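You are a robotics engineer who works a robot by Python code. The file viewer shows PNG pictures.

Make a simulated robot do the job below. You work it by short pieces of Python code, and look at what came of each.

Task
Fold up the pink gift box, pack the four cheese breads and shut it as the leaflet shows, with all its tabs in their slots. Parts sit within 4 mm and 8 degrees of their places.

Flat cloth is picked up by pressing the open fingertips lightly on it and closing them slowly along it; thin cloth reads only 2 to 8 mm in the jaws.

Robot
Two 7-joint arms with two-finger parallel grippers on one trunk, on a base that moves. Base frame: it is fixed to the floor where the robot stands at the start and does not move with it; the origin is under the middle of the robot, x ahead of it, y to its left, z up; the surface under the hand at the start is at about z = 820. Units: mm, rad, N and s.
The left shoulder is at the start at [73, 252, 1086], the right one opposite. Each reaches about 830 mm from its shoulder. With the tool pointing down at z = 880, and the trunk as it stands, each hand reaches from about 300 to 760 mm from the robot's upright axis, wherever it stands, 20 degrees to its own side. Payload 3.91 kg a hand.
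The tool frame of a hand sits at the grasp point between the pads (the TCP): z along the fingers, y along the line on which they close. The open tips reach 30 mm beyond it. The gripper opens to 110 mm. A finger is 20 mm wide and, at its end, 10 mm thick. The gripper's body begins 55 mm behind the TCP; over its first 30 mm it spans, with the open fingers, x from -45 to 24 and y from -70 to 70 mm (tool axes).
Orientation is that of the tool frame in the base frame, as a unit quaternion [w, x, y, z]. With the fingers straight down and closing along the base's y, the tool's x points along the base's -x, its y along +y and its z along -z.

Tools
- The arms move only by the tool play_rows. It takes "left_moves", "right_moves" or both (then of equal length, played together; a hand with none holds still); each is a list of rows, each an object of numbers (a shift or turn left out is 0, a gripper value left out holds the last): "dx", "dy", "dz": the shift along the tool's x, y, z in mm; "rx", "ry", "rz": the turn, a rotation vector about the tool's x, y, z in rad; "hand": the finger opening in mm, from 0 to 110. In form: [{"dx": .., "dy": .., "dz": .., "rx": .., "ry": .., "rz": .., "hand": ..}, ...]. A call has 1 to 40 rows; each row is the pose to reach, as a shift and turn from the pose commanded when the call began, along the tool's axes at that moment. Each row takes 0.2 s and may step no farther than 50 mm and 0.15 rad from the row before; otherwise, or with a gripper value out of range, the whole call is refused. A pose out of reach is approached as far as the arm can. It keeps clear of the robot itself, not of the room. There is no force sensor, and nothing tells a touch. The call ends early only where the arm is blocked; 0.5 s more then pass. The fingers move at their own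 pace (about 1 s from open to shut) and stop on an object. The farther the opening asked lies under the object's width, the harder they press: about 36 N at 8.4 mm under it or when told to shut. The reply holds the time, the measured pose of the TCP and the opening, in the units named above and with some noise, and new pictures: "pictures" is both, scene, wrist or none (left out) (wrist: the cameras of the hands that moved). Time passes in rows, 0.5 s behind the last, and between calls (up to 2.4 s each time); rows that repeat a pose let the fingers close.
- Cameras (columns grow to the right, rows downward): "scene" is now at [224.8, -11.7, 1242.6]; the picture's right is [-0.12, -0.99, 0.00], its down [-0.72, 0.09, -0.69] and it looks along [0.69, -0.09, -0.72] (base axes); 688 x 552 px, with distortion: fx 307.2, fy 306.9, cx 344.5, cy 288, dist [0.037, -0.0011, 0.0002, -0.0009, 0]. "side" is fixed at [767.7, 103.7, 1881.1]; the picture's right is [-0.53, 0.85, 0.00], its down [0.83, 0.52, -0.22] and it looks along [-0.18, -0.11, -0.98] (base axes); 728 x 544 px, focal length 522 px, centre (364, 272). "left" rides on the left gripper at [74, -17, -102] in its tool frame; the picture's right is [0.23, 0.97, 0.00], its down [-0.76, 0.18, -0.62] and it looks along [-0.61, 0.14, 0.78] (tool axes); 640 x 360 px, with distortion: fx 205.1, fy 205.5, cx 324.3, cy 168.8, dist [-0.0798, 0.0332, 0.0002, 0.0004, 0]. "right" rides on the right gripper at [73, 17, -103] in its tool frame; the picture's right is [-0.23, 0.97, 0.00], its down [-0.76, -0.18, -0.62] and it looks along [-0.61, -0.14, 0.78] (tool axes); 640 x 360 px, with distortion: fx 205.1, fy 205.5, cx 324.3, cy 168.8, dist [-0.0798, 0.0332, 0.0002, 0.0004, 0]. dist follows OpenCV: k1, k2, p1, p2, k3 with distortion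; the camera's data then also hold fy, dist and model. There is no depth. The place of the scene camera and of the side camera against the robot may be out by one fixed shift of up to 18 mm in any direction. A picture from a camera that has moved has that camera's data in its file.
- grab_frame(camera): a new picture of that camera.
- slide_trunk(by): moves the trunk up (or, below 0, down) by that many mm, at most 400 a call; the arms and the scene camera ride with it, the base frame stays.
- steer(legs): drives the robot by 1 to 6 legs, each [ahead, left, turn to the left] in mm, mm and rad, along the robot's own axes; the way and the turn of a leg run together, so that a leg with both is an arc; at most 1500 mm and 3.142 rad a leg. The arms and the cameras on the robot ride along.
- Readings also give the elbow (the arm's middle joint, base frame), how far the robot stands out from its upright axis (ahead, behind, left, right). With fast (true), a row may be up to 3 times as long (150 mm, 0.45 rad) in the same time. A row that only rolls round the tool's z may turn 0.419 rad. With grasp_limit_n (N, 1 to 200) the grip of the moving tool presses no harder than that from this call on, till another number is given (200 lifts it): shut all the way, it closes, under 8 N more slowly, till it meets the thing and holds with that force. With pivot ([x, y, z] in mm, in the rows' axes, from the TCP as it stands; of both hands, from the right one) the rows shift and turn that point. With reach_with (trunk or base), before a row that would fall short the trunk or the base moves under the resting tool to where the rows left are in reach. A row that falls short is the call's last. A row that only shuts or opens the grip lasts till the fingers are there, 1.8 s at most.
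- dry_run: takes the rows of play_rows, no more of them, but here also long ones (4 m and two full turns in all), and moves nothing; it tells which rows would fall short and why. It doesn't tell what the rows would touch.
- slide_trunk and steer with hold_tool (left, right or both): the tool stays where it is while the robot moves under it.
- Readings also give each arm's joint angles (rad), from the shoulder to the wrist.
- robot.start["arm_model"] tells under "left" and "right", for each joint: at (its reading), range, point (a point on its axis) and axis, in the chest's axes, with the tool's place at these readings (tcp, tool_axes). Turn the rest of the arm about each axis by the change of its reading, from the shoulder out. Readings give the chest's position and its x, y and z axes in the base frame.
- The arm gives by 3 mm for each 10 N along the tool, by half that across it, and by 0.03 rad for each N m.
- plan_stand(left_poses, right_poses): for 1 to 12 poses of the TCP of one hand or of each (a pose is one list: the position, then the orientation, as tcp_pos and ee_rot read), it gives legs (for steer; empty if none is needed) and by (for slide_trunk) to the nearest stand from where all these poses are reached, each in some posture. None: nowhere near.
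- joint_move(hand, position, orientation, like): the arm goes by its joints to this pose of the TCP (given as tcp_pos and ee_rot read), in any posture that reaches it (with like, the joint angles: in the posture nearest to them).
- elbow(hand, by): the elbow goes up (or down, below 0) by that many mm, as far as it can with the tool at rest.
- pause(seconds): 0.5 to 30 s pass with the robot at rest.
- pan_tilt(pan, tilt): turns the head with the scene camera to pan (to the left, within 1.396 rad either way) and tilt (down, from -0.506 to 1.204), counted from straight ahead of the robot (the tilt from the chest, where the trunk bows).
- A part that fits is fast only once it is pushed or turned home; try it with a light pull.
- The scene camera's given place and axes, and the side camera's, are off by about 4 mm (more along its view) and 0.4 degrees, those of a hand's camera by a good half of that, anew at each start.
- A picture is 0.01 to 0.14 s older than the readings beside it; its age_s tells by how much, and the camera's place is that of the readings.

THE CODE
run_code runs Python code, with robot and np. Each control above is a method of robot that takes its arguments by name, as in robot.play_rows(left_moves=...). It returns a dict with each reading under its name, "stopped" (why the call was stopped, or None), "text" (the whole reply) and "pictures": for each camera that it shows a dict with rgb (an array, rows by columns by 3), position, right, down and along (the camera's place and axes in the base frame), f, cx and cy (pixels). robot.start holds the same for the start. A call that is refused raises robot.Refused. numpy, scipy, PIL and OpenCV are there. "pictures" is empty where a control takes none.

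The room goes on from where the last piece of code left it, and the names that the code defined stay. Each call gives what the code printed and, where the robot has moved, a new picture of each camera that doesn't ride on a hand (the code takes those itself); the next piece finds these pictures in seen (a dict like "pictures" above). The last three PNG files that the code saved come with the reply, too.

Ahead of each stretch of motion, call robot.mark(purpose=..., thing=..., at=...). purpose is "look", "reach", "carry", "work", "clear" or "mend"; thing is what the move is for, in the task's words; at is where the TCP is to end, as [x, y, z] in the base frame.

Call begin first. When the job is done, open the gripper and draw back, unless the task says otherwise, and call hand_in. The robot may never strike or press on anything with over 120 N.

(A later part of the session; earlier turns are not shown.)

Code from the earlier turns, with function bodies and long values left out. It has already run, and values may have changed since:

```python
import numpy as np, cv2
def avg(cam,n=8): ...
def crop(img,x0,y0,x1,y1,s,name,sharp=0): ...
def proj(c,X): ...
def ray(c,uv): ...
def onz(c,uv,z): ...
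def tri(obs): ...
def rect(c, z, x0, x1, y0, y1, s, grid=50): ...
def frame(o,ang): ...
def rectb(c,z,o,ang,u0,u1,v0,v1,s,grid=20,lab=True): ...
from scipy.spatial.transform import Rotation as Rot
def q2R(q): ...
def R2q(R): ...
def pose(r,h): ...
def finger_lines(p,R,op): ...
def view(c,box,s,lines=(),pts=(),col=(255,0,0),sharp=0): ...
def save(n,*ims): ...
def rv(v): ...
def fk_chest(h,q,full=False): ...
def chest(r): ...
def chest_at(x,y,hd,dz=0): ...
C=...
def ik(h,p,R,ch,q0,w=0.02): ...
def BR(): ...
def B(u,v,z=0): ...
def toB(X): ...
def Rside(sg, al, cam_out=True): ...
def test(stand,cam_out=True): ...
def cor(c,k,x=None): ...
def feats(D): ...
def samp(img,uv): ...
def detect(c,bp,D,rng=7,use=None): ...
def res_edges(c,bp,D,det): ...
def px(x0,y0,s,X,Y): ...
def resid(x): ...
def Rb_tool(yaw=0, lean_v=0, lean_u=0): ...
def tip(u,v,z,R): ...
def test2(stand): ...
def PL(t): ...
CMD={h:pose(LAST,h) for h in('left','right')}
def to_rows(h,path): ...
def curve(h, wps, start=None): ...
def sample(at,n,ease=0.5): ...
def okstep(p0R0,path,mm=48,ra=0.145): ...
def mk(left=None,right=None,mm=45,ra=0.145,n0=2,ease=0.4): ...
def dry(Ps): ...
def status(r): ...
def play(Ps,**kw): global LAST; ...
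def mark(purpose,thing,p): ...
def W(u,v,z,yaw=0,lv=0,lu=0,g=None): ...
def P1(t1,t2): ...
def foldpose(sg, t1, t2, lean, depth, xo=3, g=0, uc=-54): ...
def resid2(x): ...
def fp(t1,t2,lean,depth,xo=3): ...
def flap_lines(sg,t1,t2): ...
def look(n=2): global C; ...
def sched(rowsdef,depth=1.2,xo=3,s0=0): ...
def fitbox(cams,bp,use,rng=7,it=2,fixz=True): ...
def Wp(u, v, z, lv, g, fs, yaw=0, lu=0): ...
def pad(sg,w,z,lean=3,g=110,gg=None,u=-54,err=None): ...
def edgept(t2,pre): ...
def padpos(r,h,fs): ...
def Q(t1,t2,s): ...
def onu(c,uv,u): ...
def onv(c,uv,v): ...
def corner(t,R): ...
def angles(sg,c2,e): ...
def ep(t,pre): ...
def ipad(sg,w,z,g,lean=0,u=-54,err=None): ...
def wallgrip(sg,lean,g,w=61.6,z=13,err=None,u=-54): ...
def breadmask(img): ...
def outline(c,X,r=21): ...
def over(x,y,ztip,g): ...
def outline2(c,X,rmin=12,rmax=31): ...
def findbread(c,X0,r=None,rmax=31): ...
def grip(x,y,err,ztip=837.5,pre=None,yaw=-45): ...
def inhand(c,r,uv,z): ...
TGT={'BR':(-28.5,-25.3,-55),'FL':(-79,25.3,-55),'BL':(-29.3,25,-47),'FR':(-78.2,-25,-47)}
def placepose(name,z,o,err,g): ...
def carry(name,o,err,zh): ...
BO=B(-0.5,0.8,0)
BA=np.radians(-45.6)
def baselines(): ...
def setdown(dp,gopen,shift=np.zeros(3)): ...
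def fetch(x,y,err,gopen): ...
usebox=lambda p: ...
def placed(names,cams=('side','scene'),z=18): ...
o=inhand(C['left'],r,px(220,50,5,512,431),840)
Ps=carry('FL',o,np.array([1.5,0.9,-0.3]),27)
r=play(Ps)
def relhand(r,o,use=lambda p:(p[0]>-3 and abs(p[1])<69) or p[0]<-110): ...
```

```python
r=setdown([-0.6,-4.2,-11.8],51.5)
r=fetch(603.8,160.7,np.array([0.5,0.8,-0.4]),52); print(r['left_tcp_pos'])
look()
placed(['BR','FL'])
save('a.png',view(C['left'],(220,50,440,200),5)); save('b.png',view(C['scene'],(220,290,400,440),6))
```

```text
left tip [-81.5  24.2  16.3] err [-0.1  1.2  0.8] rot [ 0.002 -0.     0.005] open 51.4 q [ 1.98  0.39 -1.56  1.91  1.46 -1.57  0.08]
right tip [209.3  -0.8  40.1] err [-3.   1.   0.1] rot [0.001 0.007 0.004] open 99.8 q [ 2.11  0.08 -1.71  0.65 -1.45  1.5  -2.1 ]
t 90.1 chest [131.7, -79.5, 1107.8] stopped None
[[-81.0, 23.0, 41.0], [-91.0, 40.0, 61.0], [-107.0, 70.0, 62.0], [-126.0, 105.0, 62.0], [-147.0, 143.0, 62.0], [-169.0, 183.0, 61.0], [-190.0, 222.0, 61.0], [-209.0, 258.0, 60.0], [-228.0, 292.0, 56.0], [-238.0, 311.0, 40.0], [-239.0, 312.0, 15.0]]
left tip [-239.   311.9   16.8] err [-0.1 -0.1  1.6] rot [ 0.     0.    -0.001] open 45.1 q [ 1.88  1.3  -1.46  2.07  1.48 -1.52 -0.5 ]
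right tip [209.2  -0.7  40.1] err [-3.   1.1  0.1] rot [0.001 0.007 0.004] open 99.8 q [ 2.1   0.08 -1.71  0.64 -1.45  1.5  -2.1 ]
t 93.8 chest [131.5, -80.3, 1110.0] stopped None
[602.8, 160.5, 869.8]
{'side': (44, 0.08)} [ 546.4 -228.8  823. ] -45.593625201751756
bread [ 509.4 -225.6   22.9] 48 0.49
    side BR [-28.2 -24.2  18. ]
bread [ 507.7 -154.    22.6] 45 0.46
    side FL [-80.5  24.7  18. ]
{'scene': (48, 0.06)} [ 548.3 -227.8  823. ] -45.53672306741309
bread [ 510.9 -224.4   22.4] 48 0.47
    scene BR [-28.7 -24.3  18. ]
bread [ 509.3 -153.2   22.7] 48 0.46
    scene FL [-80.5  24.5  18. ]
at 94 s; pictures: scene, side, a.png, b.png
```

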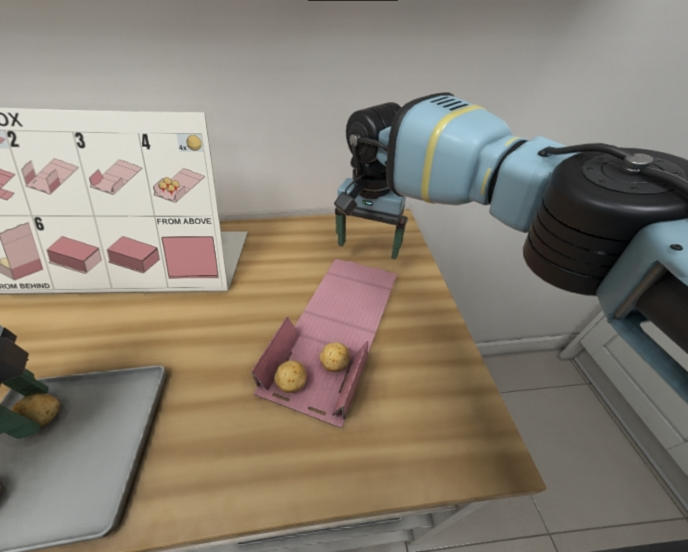

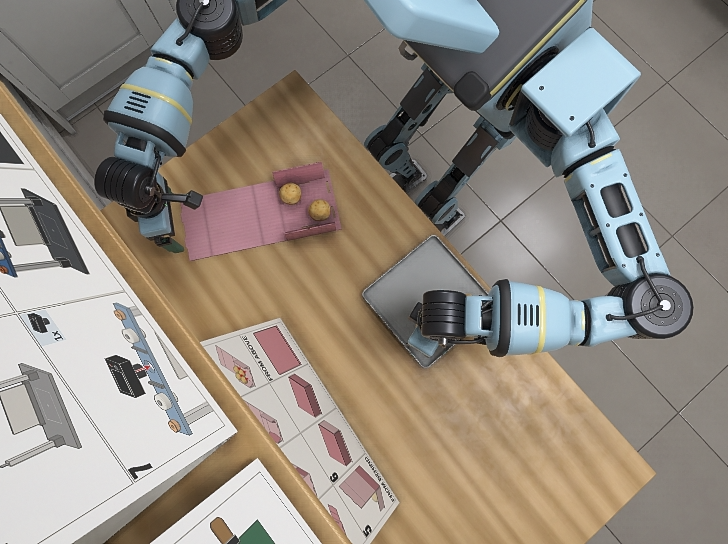

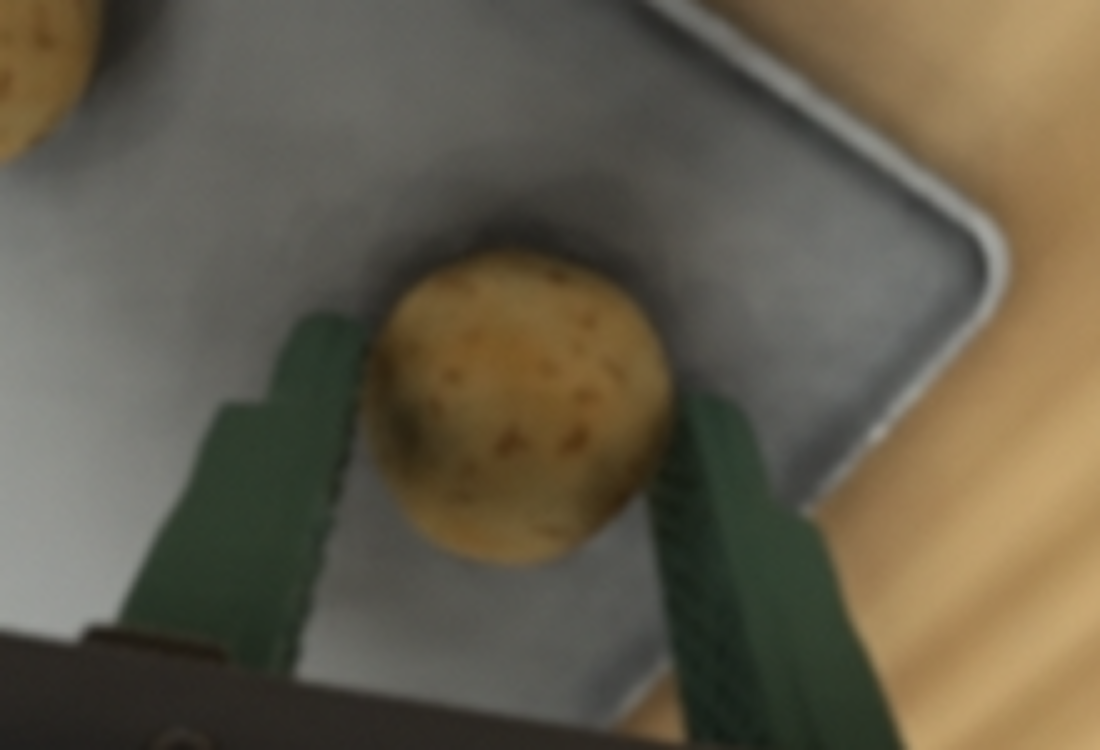

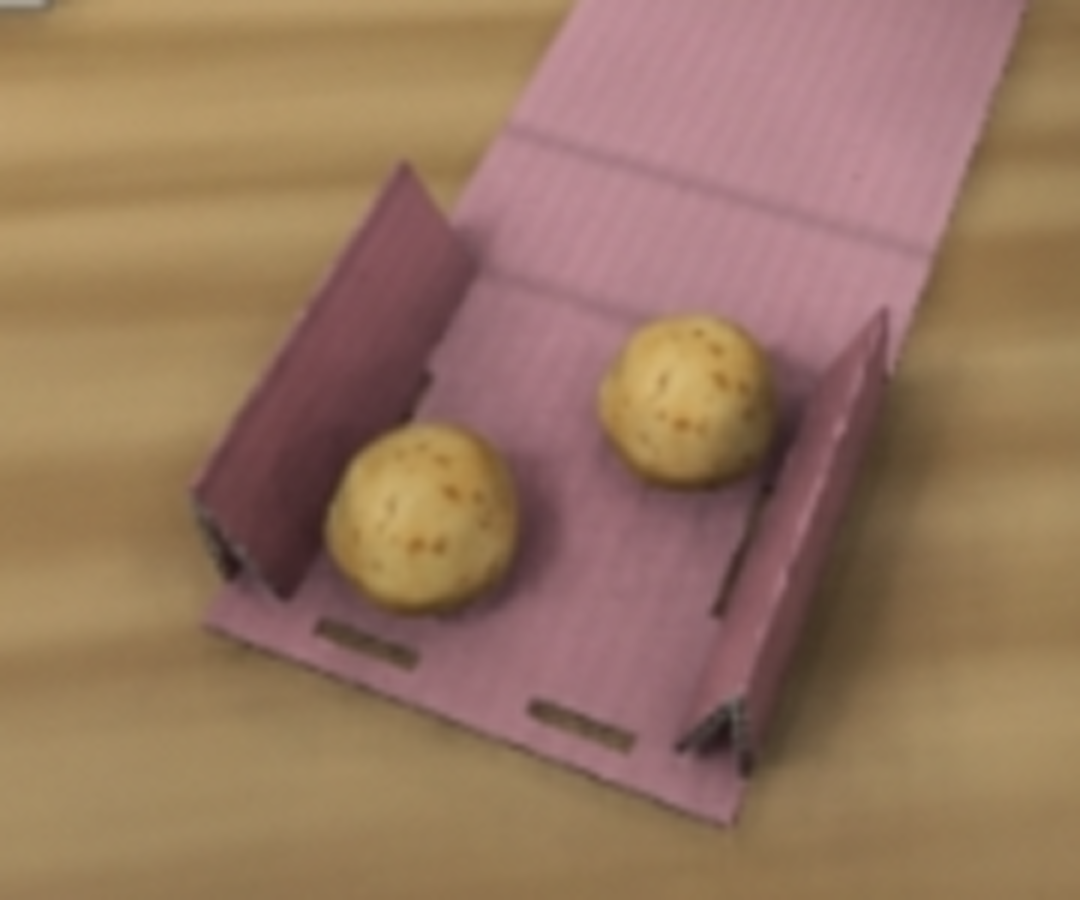

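```python
o=inhand(C['left'],r,px(220,50,5,520,407),840)
Ps=carry('BL',o,np.array([1.0,2.5,0.3]),38); print([np.round(toB(p-[0,0,30]),0).tolist() for p,R,g in Ps['left']])
r=play(Ps)
look()
q,bb=relhand(r,o)
save('a.png',view(C['left'],(140,0,520,200),3.5,baselines()+flap_lines(1,90,159.5)+flap_lines(-1,90,159.5)))
```

```text
in hand [ 1.3 -0.  29.8]
[[-237.0, 309.0, 42.0], [-226.0, 295.0, 61.0], [-203.0, 262.0, 76.0], [-178.0, 228.0, 77.0], [-152.0, 192.0, 77.0], [-125.0, 154.0, 77.0], [-98.0, 117.0, 77.0], [-73.0, 83.0, 76.0], [-51.0, 51.0, 73.0], [-33.0, 26.0, 60.0], [-29.0, 22.0, 38.0]]
left tip [-29.4  21.2  38. ] err [ 0.1 -0.4  0.3] rot [0.002 0.004 0.006] open 45.1 q [ 2.02  0.28 -1.53  1.69  1.5  -1.61  0.11]
right tip [209.2  -0.5  40.1] err [-3.   1.2  0.1] rot [0.001 0.007 0.004] open 99.8 q [ 2.11  0.08 -1.7   0.65 -1.45  1.5  -2.1 ]
t 96.4 chest [131.7, -80.5, 1108.2] stopped None
{'left': (18, 0.57)} [ 545.5 -229.3  823. ] -45.75341534201646
box [-0.5 -1.7  0. ] bread over [-29.8  23.8  38. ]
at 96 s; pictures: scene, side, a.png
```

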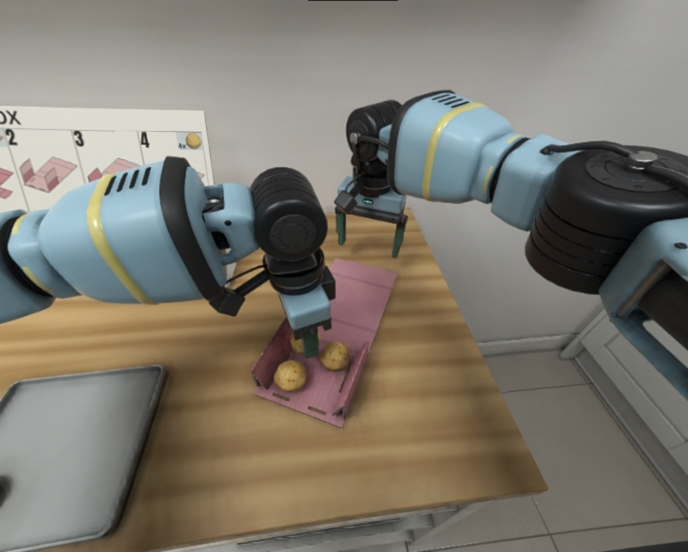

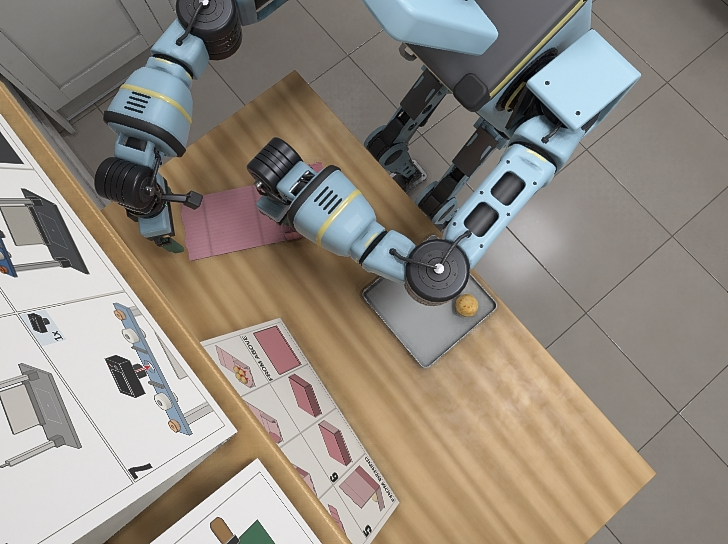

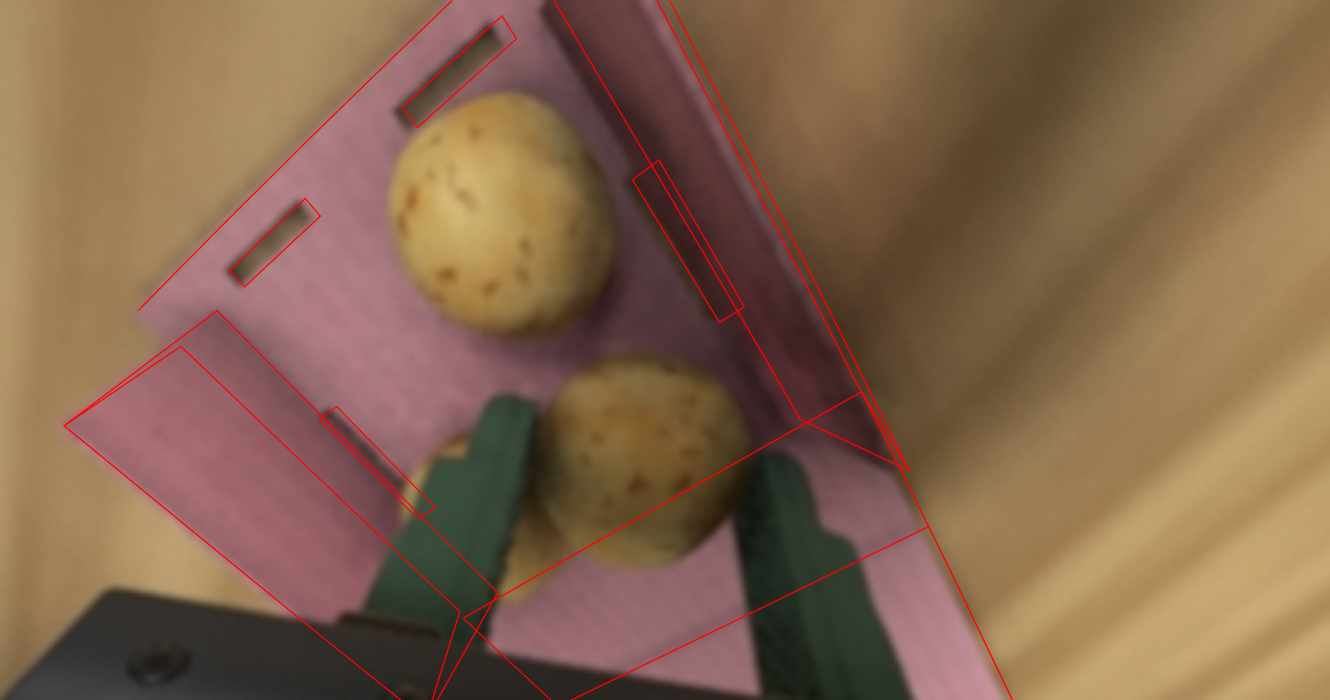

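```python
r=setdown([0.2,0.9,-20.3],51.5)
r=fetch(519.6,203.2,np.array([0.2,0.8,0.5]),52); print(r['left_tcp_pos'])
look()
placed(['BR','FL','BL'])
save('a.png',view(C['left'],(220,50,440,200),5)); save('b.png',view(C['scene'],(220,290,400,440),6))
```

```text
left tip [-29.2  22.1  19.5] err [ 0.1 -0.4  2.1] rot [ 0.002  0.002 -0.004] open 51.6 q [ 2.    0.28 -1.56  1.69  1.48 -1.57  0.1 ]
right tip [209.2  -0.8  40.1] err [-3.   1.   0.1] rot [0.001 0.007 0.004] open 99.8 q [ 2.11  0.08 -1.7   0.65 -1.45  1.5  -2.1 ]
t 97.5 chest [131.5, -80.7, 1108.2] stopped None
[[-29.0, 22.0, 42.0], [-43.0, 34.0, 61.0], [-67.0, 55.0, 62.0], [-95.0, 79.0, 62.0], [-126.0, 106.0, 62.0], [-159.0, 135.0, 62.0], [-193.0, 164.0, 61.0], [-226.0, 193.0, 61.0], [-257.0, 220.0, 61.0], [-286.0, 245.0, 60.0], [-313.0, 269.0, 55.0], [-327.0, 281.0, 39.0], [-328.0, 282.0, 14.0]]
left tip [-327.8  281.4   17. ] err [ 0.1 -0.   2.7] rot [-0.002 -0.     0.002] open 43.8 q [ 1.84  1.58 -1.48  2.36  1.46 -1.46 -0.48]
right tip [209.2  -0.8  40.1] err [-3.1  1.   0.1] rot [0.001 0.007 0.004] open 99.8 q [ 2.1   0.08 -1.71  0.64 -1.45  1.5  -2.1 ]
t 102.0 chest [130.9, -80.8, 1110.0] stopped None
[518.9, 202.7, 870.0]
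{'side': (44, 0.08)} [ 546.4 -228.8  823. ] -45.614488943677785
bread [ 509.4 -225.7   22.9] 41 0.49
    side BR [-28.1 -24.3  18. ]
bread [ 507.6 -154.    22.6] 41 0.38
    side FL [-80.6  24.6  18. ]
bread [ 542.3 -191.    22.8] 37 0.41
    side BL [-29.9  23.5  18. ]
{'scene': (48, 0.05)} [ 548.3 -227.9  823. ] -45.53913377854183
bread [ 510.9 -224.3   22.5] 41 0.54
    scene BR [-28.7 -24.1  18. ]
bread [ 509.5 -153.4   22.9] 41 0.46
    scene FL [-80.3  24.5  18. ]
bread [ 543.8 -189.9   22.8] 34 0.49
    scene BL [-30.2  23.4  18. ]
at 102 s; pictures: scene, side, a.png, b.png
```

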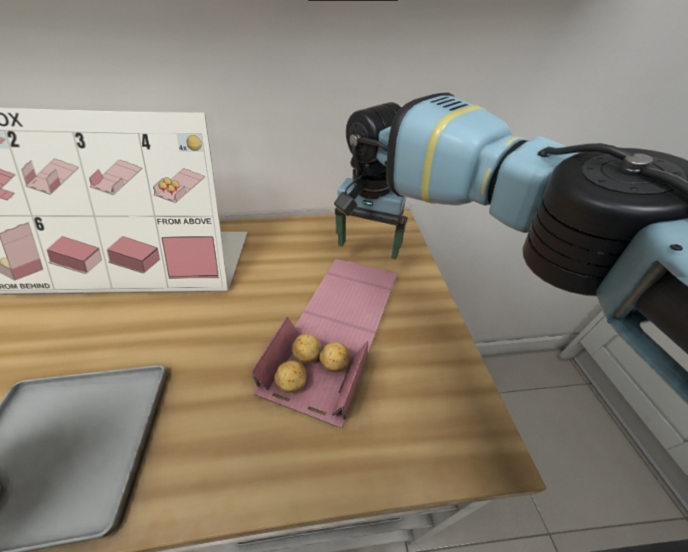

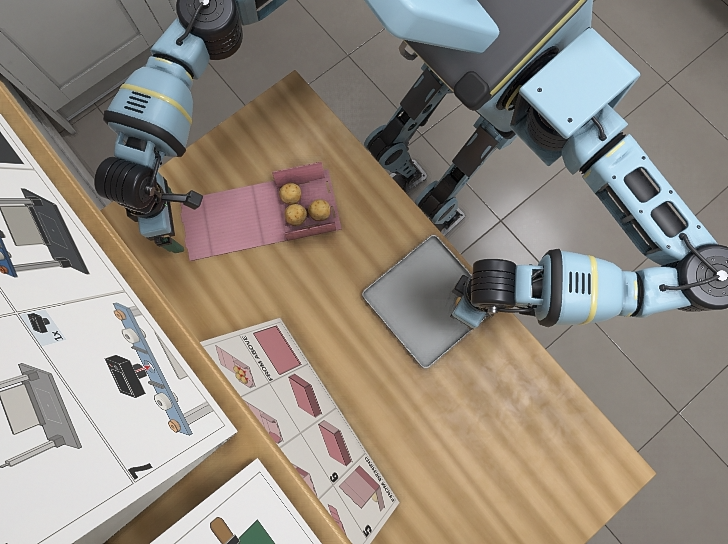

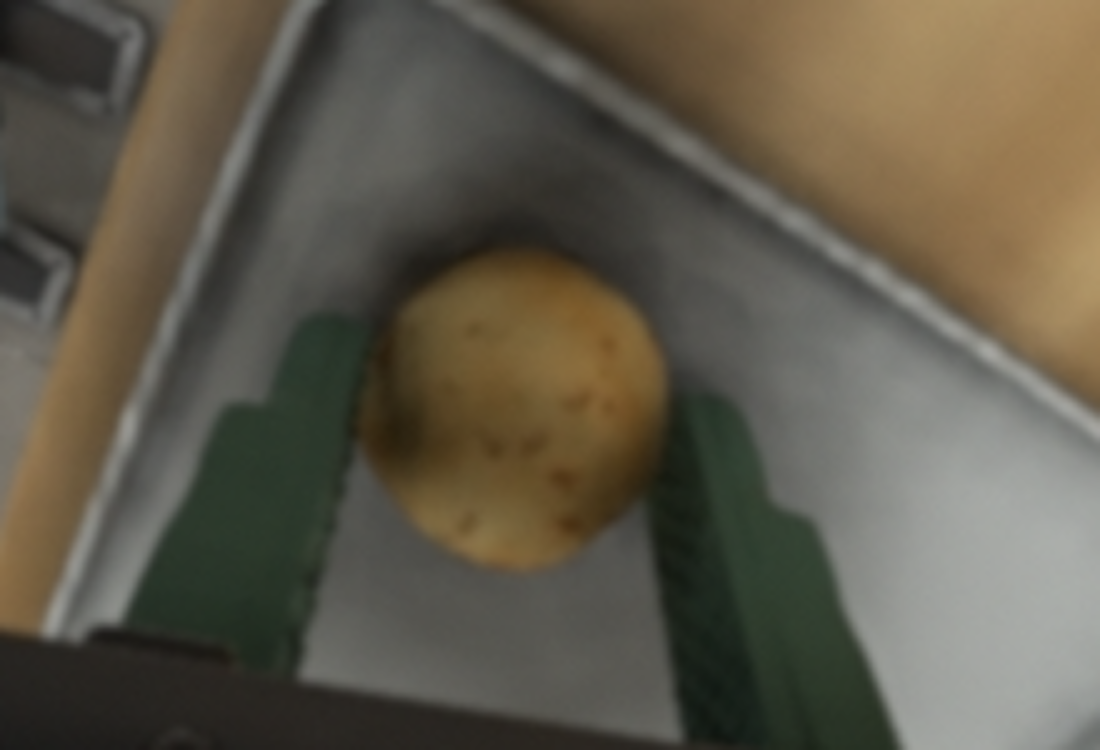

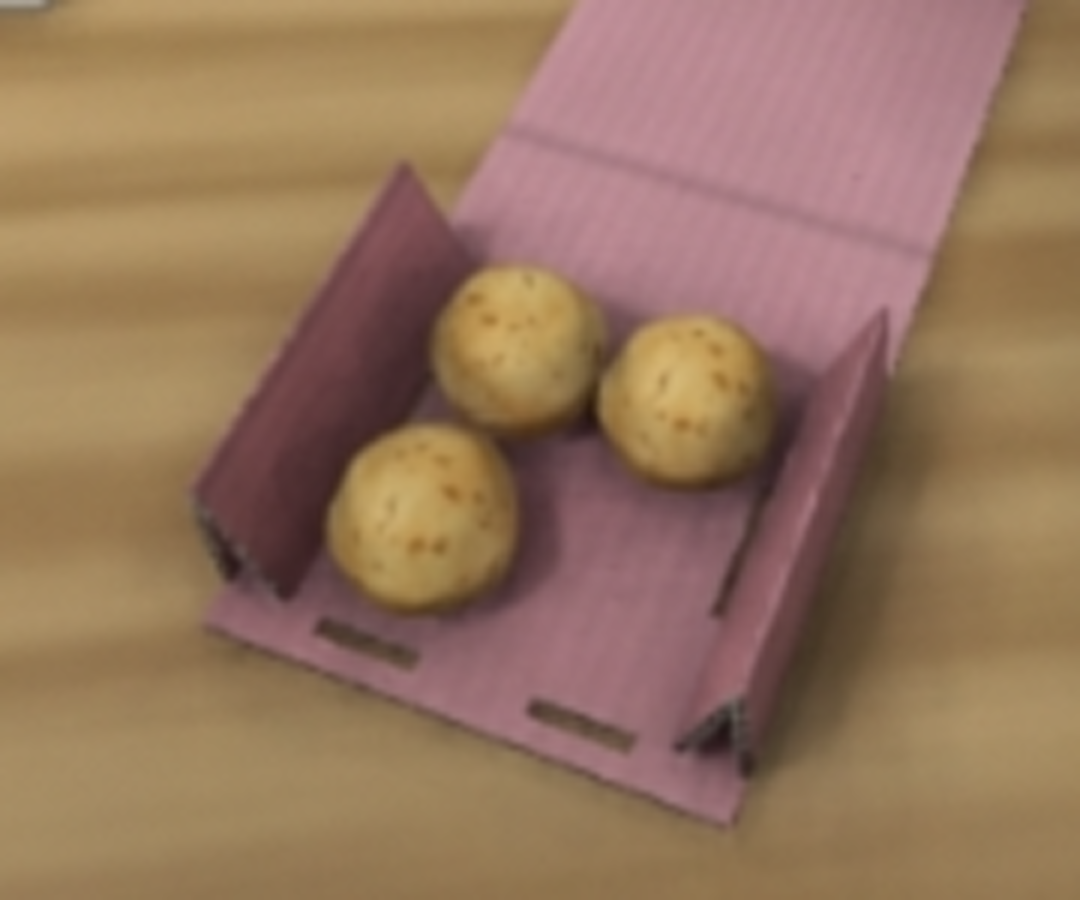

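```python
o=inhand(C['left'],r,px(220,50,5,517,408),840)
Ps=carry('FR',o,np.array([0.7,2.0,1.0]),38); print([np.round(toB(p-[0,0,30]),0).tolist() for p,R,g in Ps['left']])
r=play(Ps)
look()
q,bb=relhand(r,o)
save('a.png',view(C['left'],(140,0,520,200),3.5,baselines()+flap_lines(1,90,159.5)+flap_lines(-1,90,159.5)))
```

```text
in hand [-0.2 -0.2 30. ]
[[-325.0, 279.0, 40.0], [-315.0, 266.0, 60.0], [-290.0, 235.0, 75.0], [-265.0, 203.0, 77.0], [-237.0, 169.0, 77.0], [-208.0, 133.0, 77.0], [-179.0, 97.0, 77.0], [-150.0, 62.0, 76.0], [-125.0, 30.0, 76.0], [-100.0, -0.0, 73.0], [-82.0, -23.0, 59.0], [-79.0, -27.0, 37.0]]
left tip [-77.  -26.8  37.3] err [ 1.8 -0.   0.3] rot [-0.    -0.002  0.006] open 43.8 q [ 2.03  0.26 -1.55  1.88  1.51 -1.59  0.33]
right tip [209.2  -0.5  40.2] err [-3.1  1.3  0.2] rot [0.001 0.007 0.004] open 99.8 q [ 2.12  0.09 -1.7   0.66 -1.45  1.51 -2.1 ]
t 104.8 chest [132.4, -80.2, 1106.3] stopped None
{'left': (19, 0.2)} [ 545.7 -231.3  823. ] -45.552309065935695
box [ 1. -3.  0.] bread over [-78.1 -23.9  37.3]
at 105 s; pictures: scene, side, a.png
```

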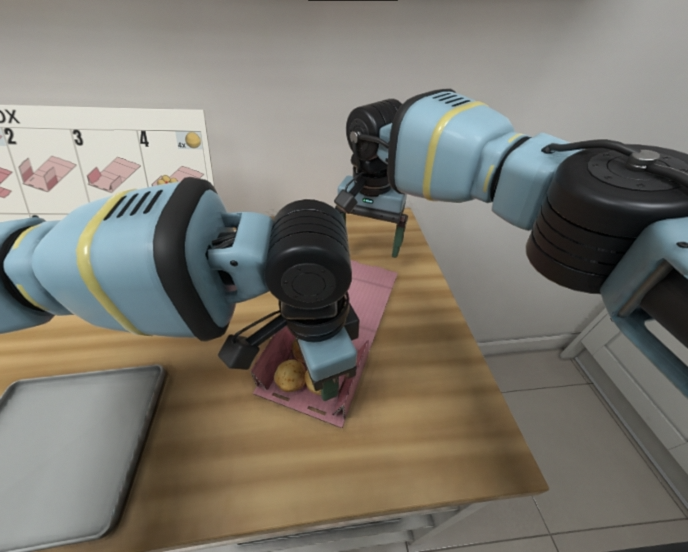

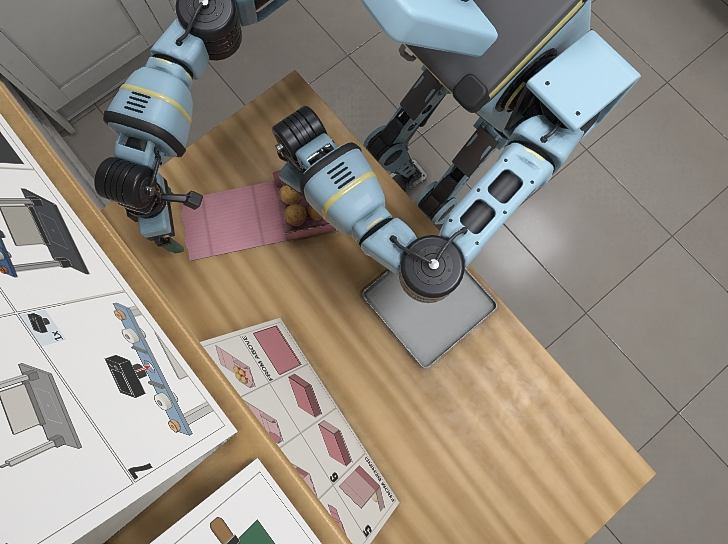

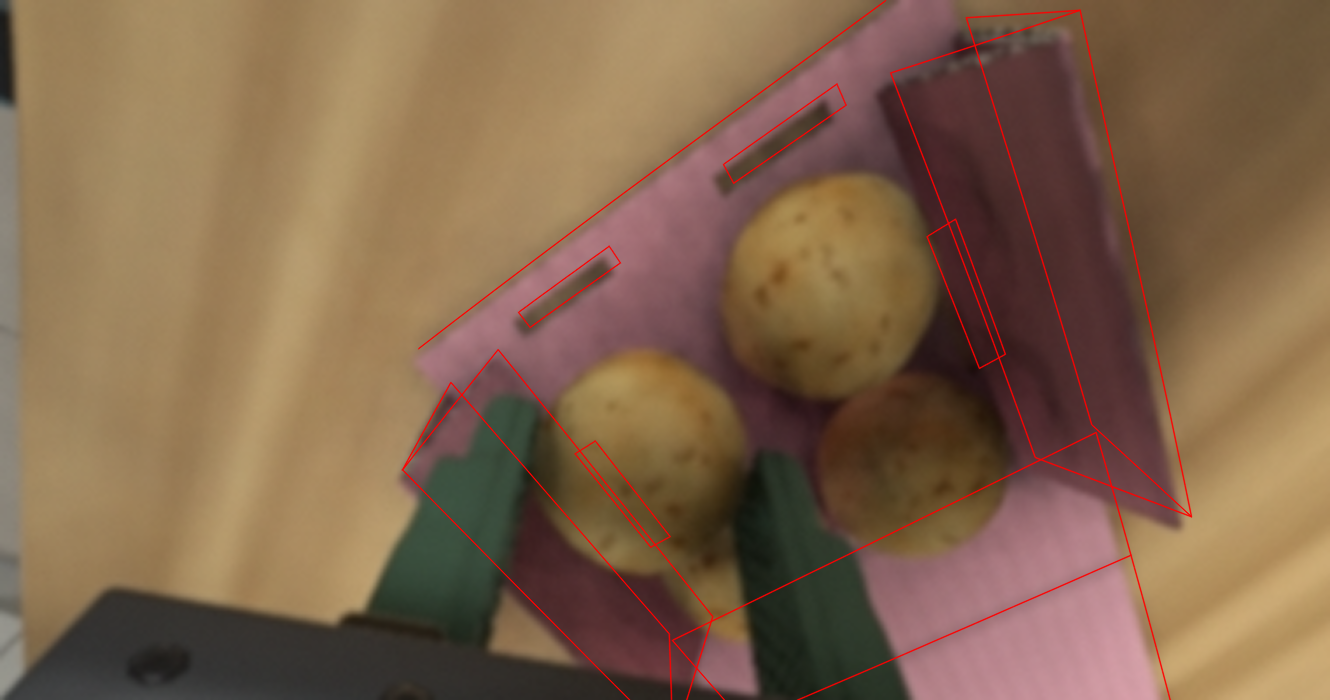

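```python
import inspect
r=setdown([0,-0.8,-19],51)
look()
save('a.png',view(C['left'],(120,0,560,360),2),view(C['side'],(130,130,330,330),3.6))
```

```text
left tip [-78.9 -27.7  19.9] err [-0.  -0.1  1.9] rot [-0.002 -0.002  0.006] open 51.0 q [ 2.    0.26 -1.57  1.89  1.47 -1.57  0.33]
right tip [209.2  -0.8  40.1] err [-3.   1.   0.1] rot [0.001 0.007 0.004] open 99.8 q [ 2.12  0.09 -1.7   0.66 -1.45  1.51 -2.1 ]
t 105.9 chest [132.3, -80.3, 1106.3] stopped None
at 106 s; pictures: scene, side, a.png
```

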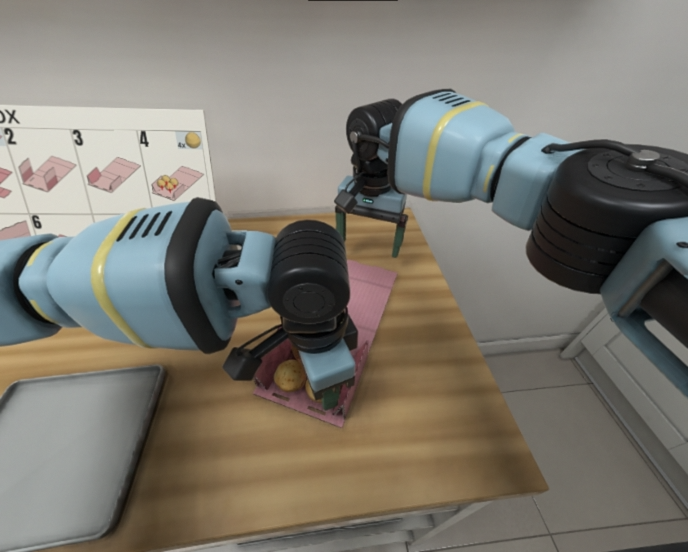

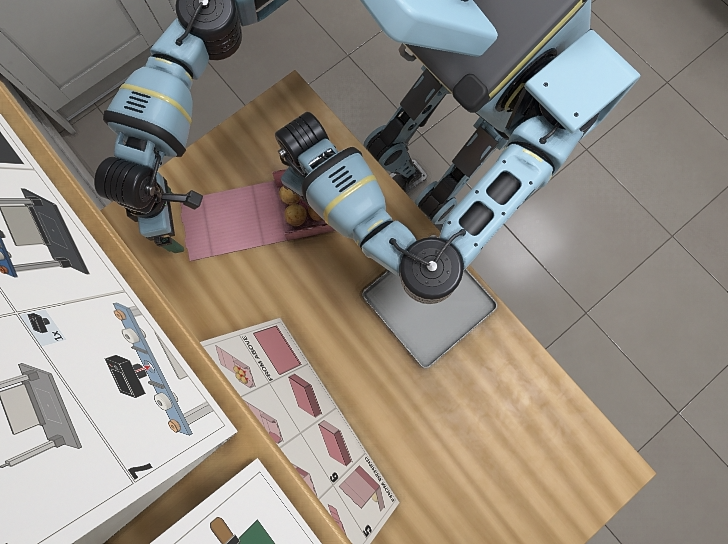

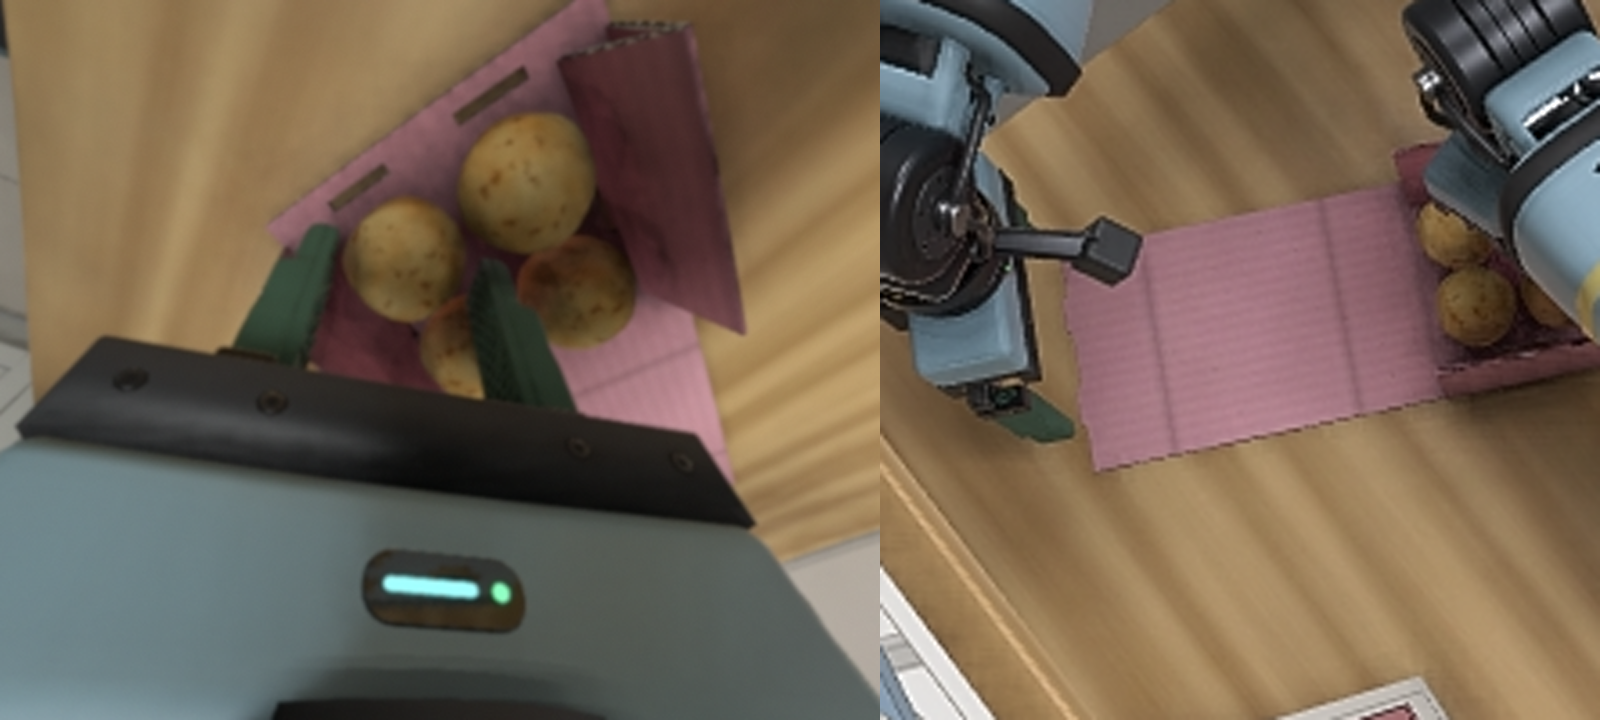

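```python
def striplines(z=0):
    L=[]
    for u in (0,48.9,156.7,204.1): L.append((B(u,-68,z),B(u,68,z)))
    for s in (1,-1):
        L.append((B(0,68*s,z),B(204.1,68*s,z)))
        L+=[(B(207.6,16*s,z),B(207.6,40*s,z))]
    return L
save('a.png',view(C['right'],(0,0,640,360),2.4,striplines()))
save('b.png',rectb(C['right'],823,BO,BA,130,230,-90,90,6,10))
for lv in (45,50,55):
    Ps=mk(left=[W(-78.9,-27.7,62,-47,0,0,51),W(-70,20,80,-25,lv*0.5,0,20),W(-56,62,62,0,lv,0,0),W(-56,60,48,0,lv,0,0)])
    print(lv,len(Ps['left'])); dry(Ps)
```

```text
45 15
every row is in reach
50 15
every row is in reach
55 16
every row is in reach
at 106 s; pictures: scene, side, a.png, b.png
```

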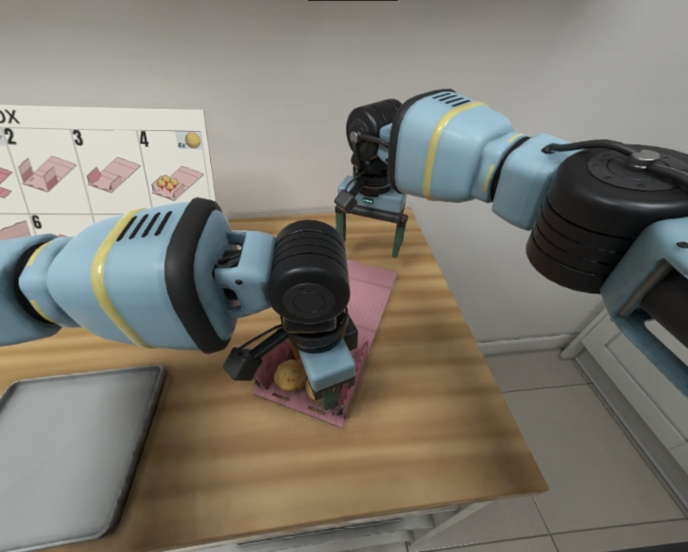

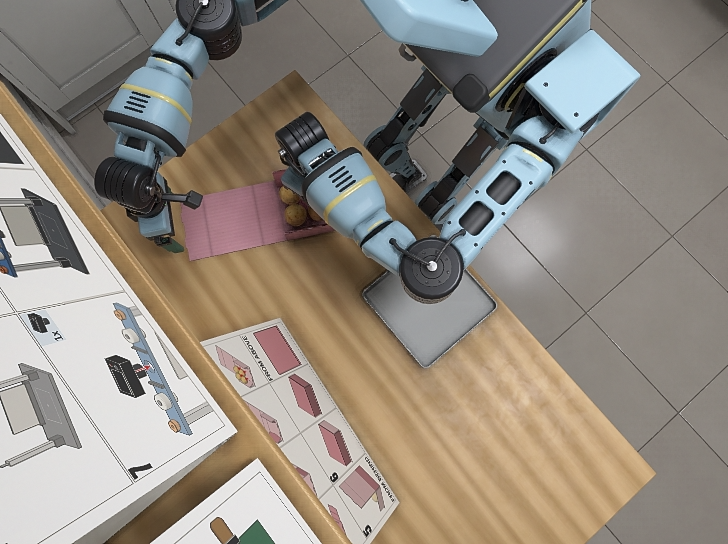

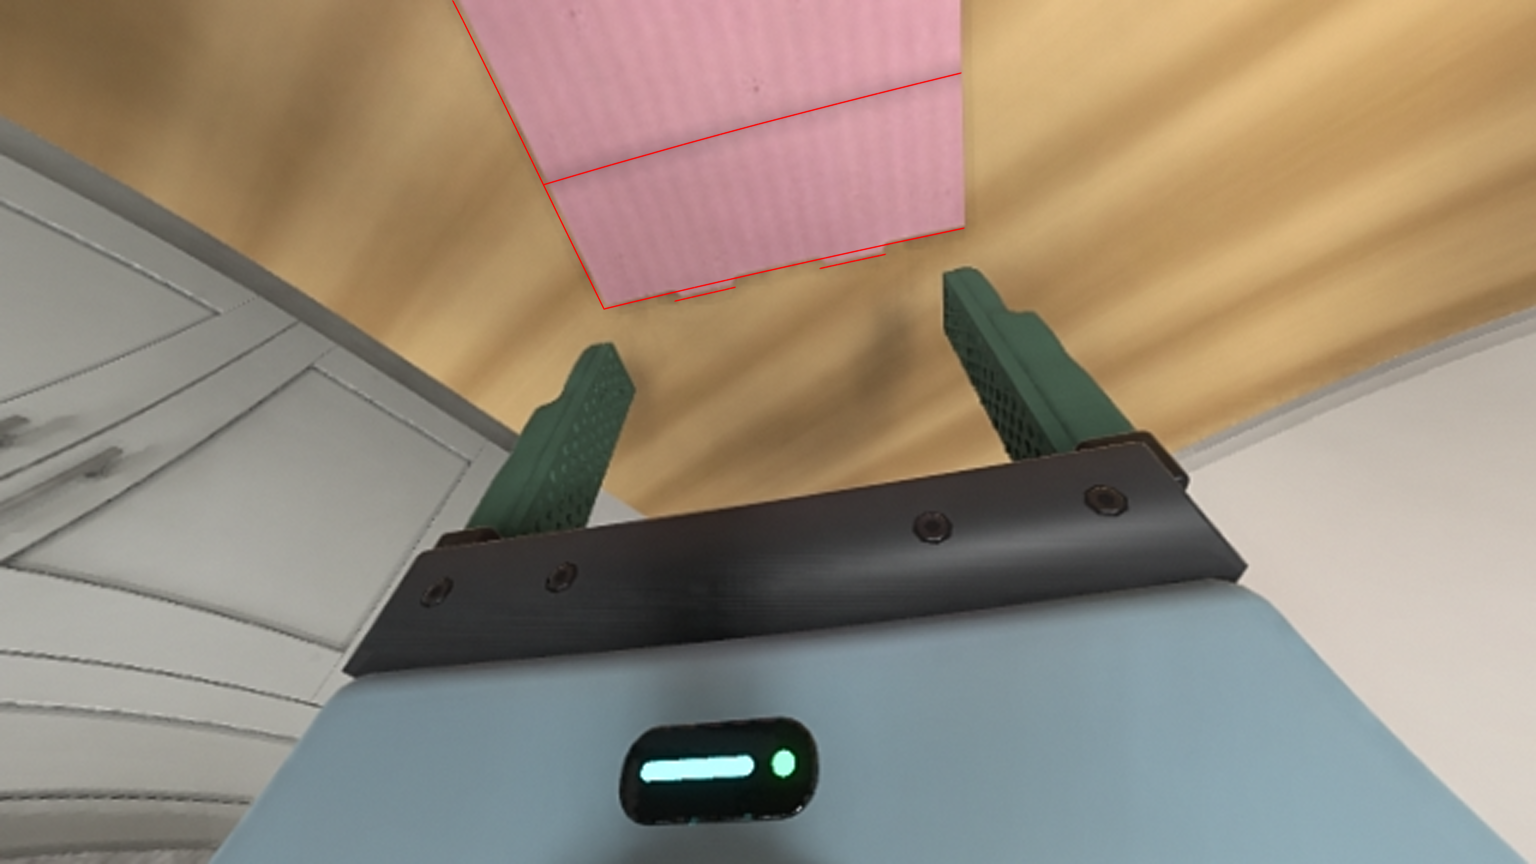

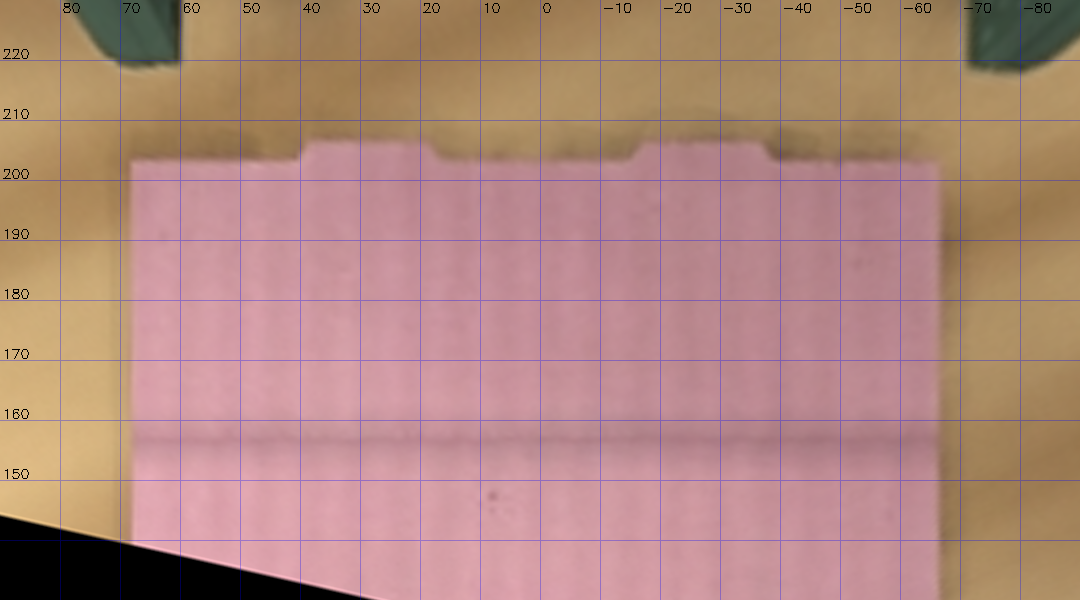

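```python
pl=[W(-78.9,-27.7,56,-47,0,0,51),W(-70,8,70,-64,13,0,51),W(-56,58,62,-86,32,0,51),W(-53.5,69.5,48,-90,35,0,51)]
pr=[W(219.5,0,22,0,0,0,100),W(219.5,0,2,0,0,0,100)]
Ps=mk(left=pl,right=pr,mm=30)
print(len(Ps['left']))
for p,R,g in Ps['left']: print(np.round(toB(p+R@[0,0,30]),1),np.round(np.degrees(Rot.from_matrix(CMD['left'][1].T@R).magnitude()),1))
r=dry(Ps)
```

```text
11
[-78.9 -27.7  45.2] 0.0
[-78.7 -27.   58.7] 0.4
[-76.9 -19.8  64.2] 4.8
[-73.7  -6.6  68.1] 12.8
[-70.2   7.2  70. ] 20.9
[-67.1  18.4  70. ] 27.6
[-63.9  29.2  69.1] 34.2
[-60.8  39.7  67.3] 40.5
[-58.   50.2  64.5] 46.2
[-55.5  60.2  60.5] 51.0
[-53.5  69.5  48. ] 54.9
every row is in reach
at 106 s; pictures: scene, side
```

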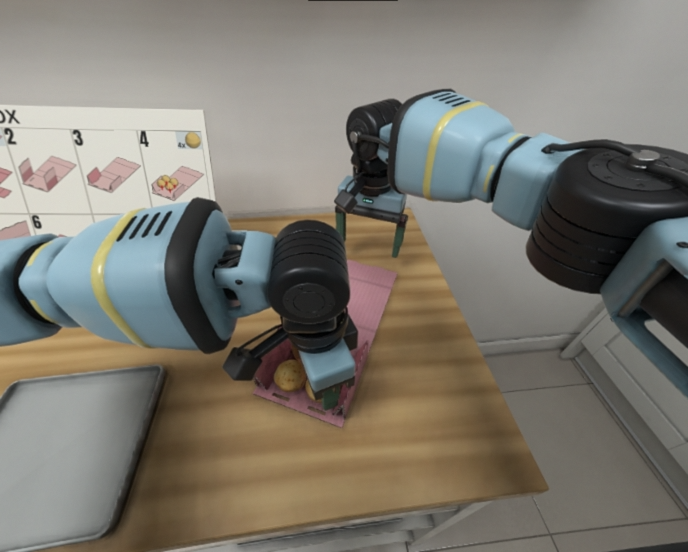

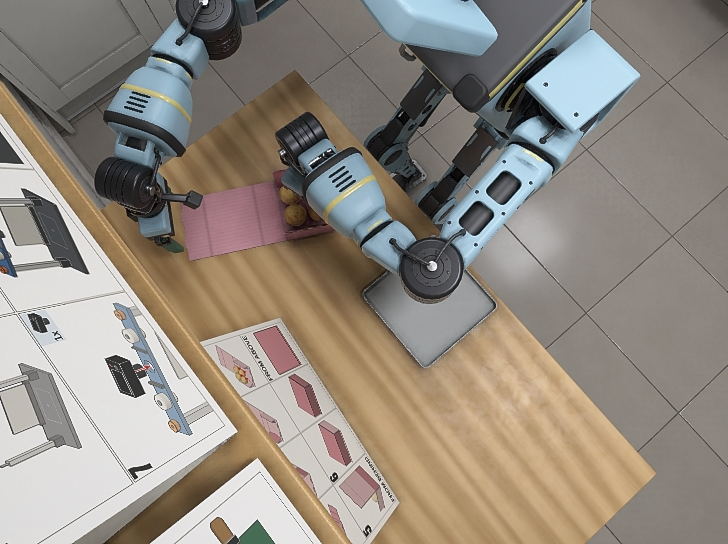

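```python
mark('reach','pink gift box',Ps['right'][-1][0])
r=play(Ps)
look()
placed(['BR','FL','BL','FR'])
save('a.png',view(C['left'],(0,0,640,360),2.4,[(B(-106,67.8,45.5),B(-1.5,67.8,45.5)),(B(-117,68,0),B(200,68,0))]))
save('b.png',view(C['side'],(150,140,370,300),4),view(C['scene'],(230,230,430,440),3.2))
save('c.png',view(C['right'],(160,0,480,200),4.5,striplines()))
```

```text
left tip [-52.6  70.   49.3] err [0.8 0.5 1.3] rot [0.    0.001 0.006] open 51.0 q [ 1.77  0.63 -1.26  1.67  1.86 -1.41 -1.07]
right tip [217.9   0.5   0.7] err [-1.4  0.5 -1.3] rot [ 0.001  0.007 -0.001] open 99.8 q [ 2.04  0.01 -1.72  0.48 -1.46  1.46 -2.19]
t 108.6 chest [131.2, -81.3, 1109.0] stopped None
{'side': (43, 0.08)} [ 546.4 -228.6  823. ] -45.5691475278644
bread [ 509.3 -225.5   22.9] 38 0.53
    side BR [-28.2 -24.3  18. ]
bread [ 507.4 -154.3   22.8] 32 0.36
    side FL [-80.4  24.2  18. ]
bread [ 542.1 -191.4   22.6] 37 0.74
    side BL [-29.6  23.   18. ]
bread [ 473.2 -189.4   22.8] 33 0.44
    side FR [-79.2 -24.8  18. ]
{'scene': (48, 0.07)} [ 548.2 -228.   823. ] -45.43824325047472
bread [ 510.8 -224.4   22.5] 34 0.45
    scene BR [-28.8 -24.1  18. ]
bread [ 509.4 -153.3   22.8] 34 0.41
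    scene FL [-80.4  24.7  18. ]
bread [ 543.8 -190.1   22.7] 34 0.45
    scene BL [-30.1  23.5  18. ]
bread [ 474.8 -188.6   22.7] 35 0.37
    scene FR [-79.6 -24.7  18. ]
at 109 s; pictures: scene, side, a.png, b.png, c.png
```

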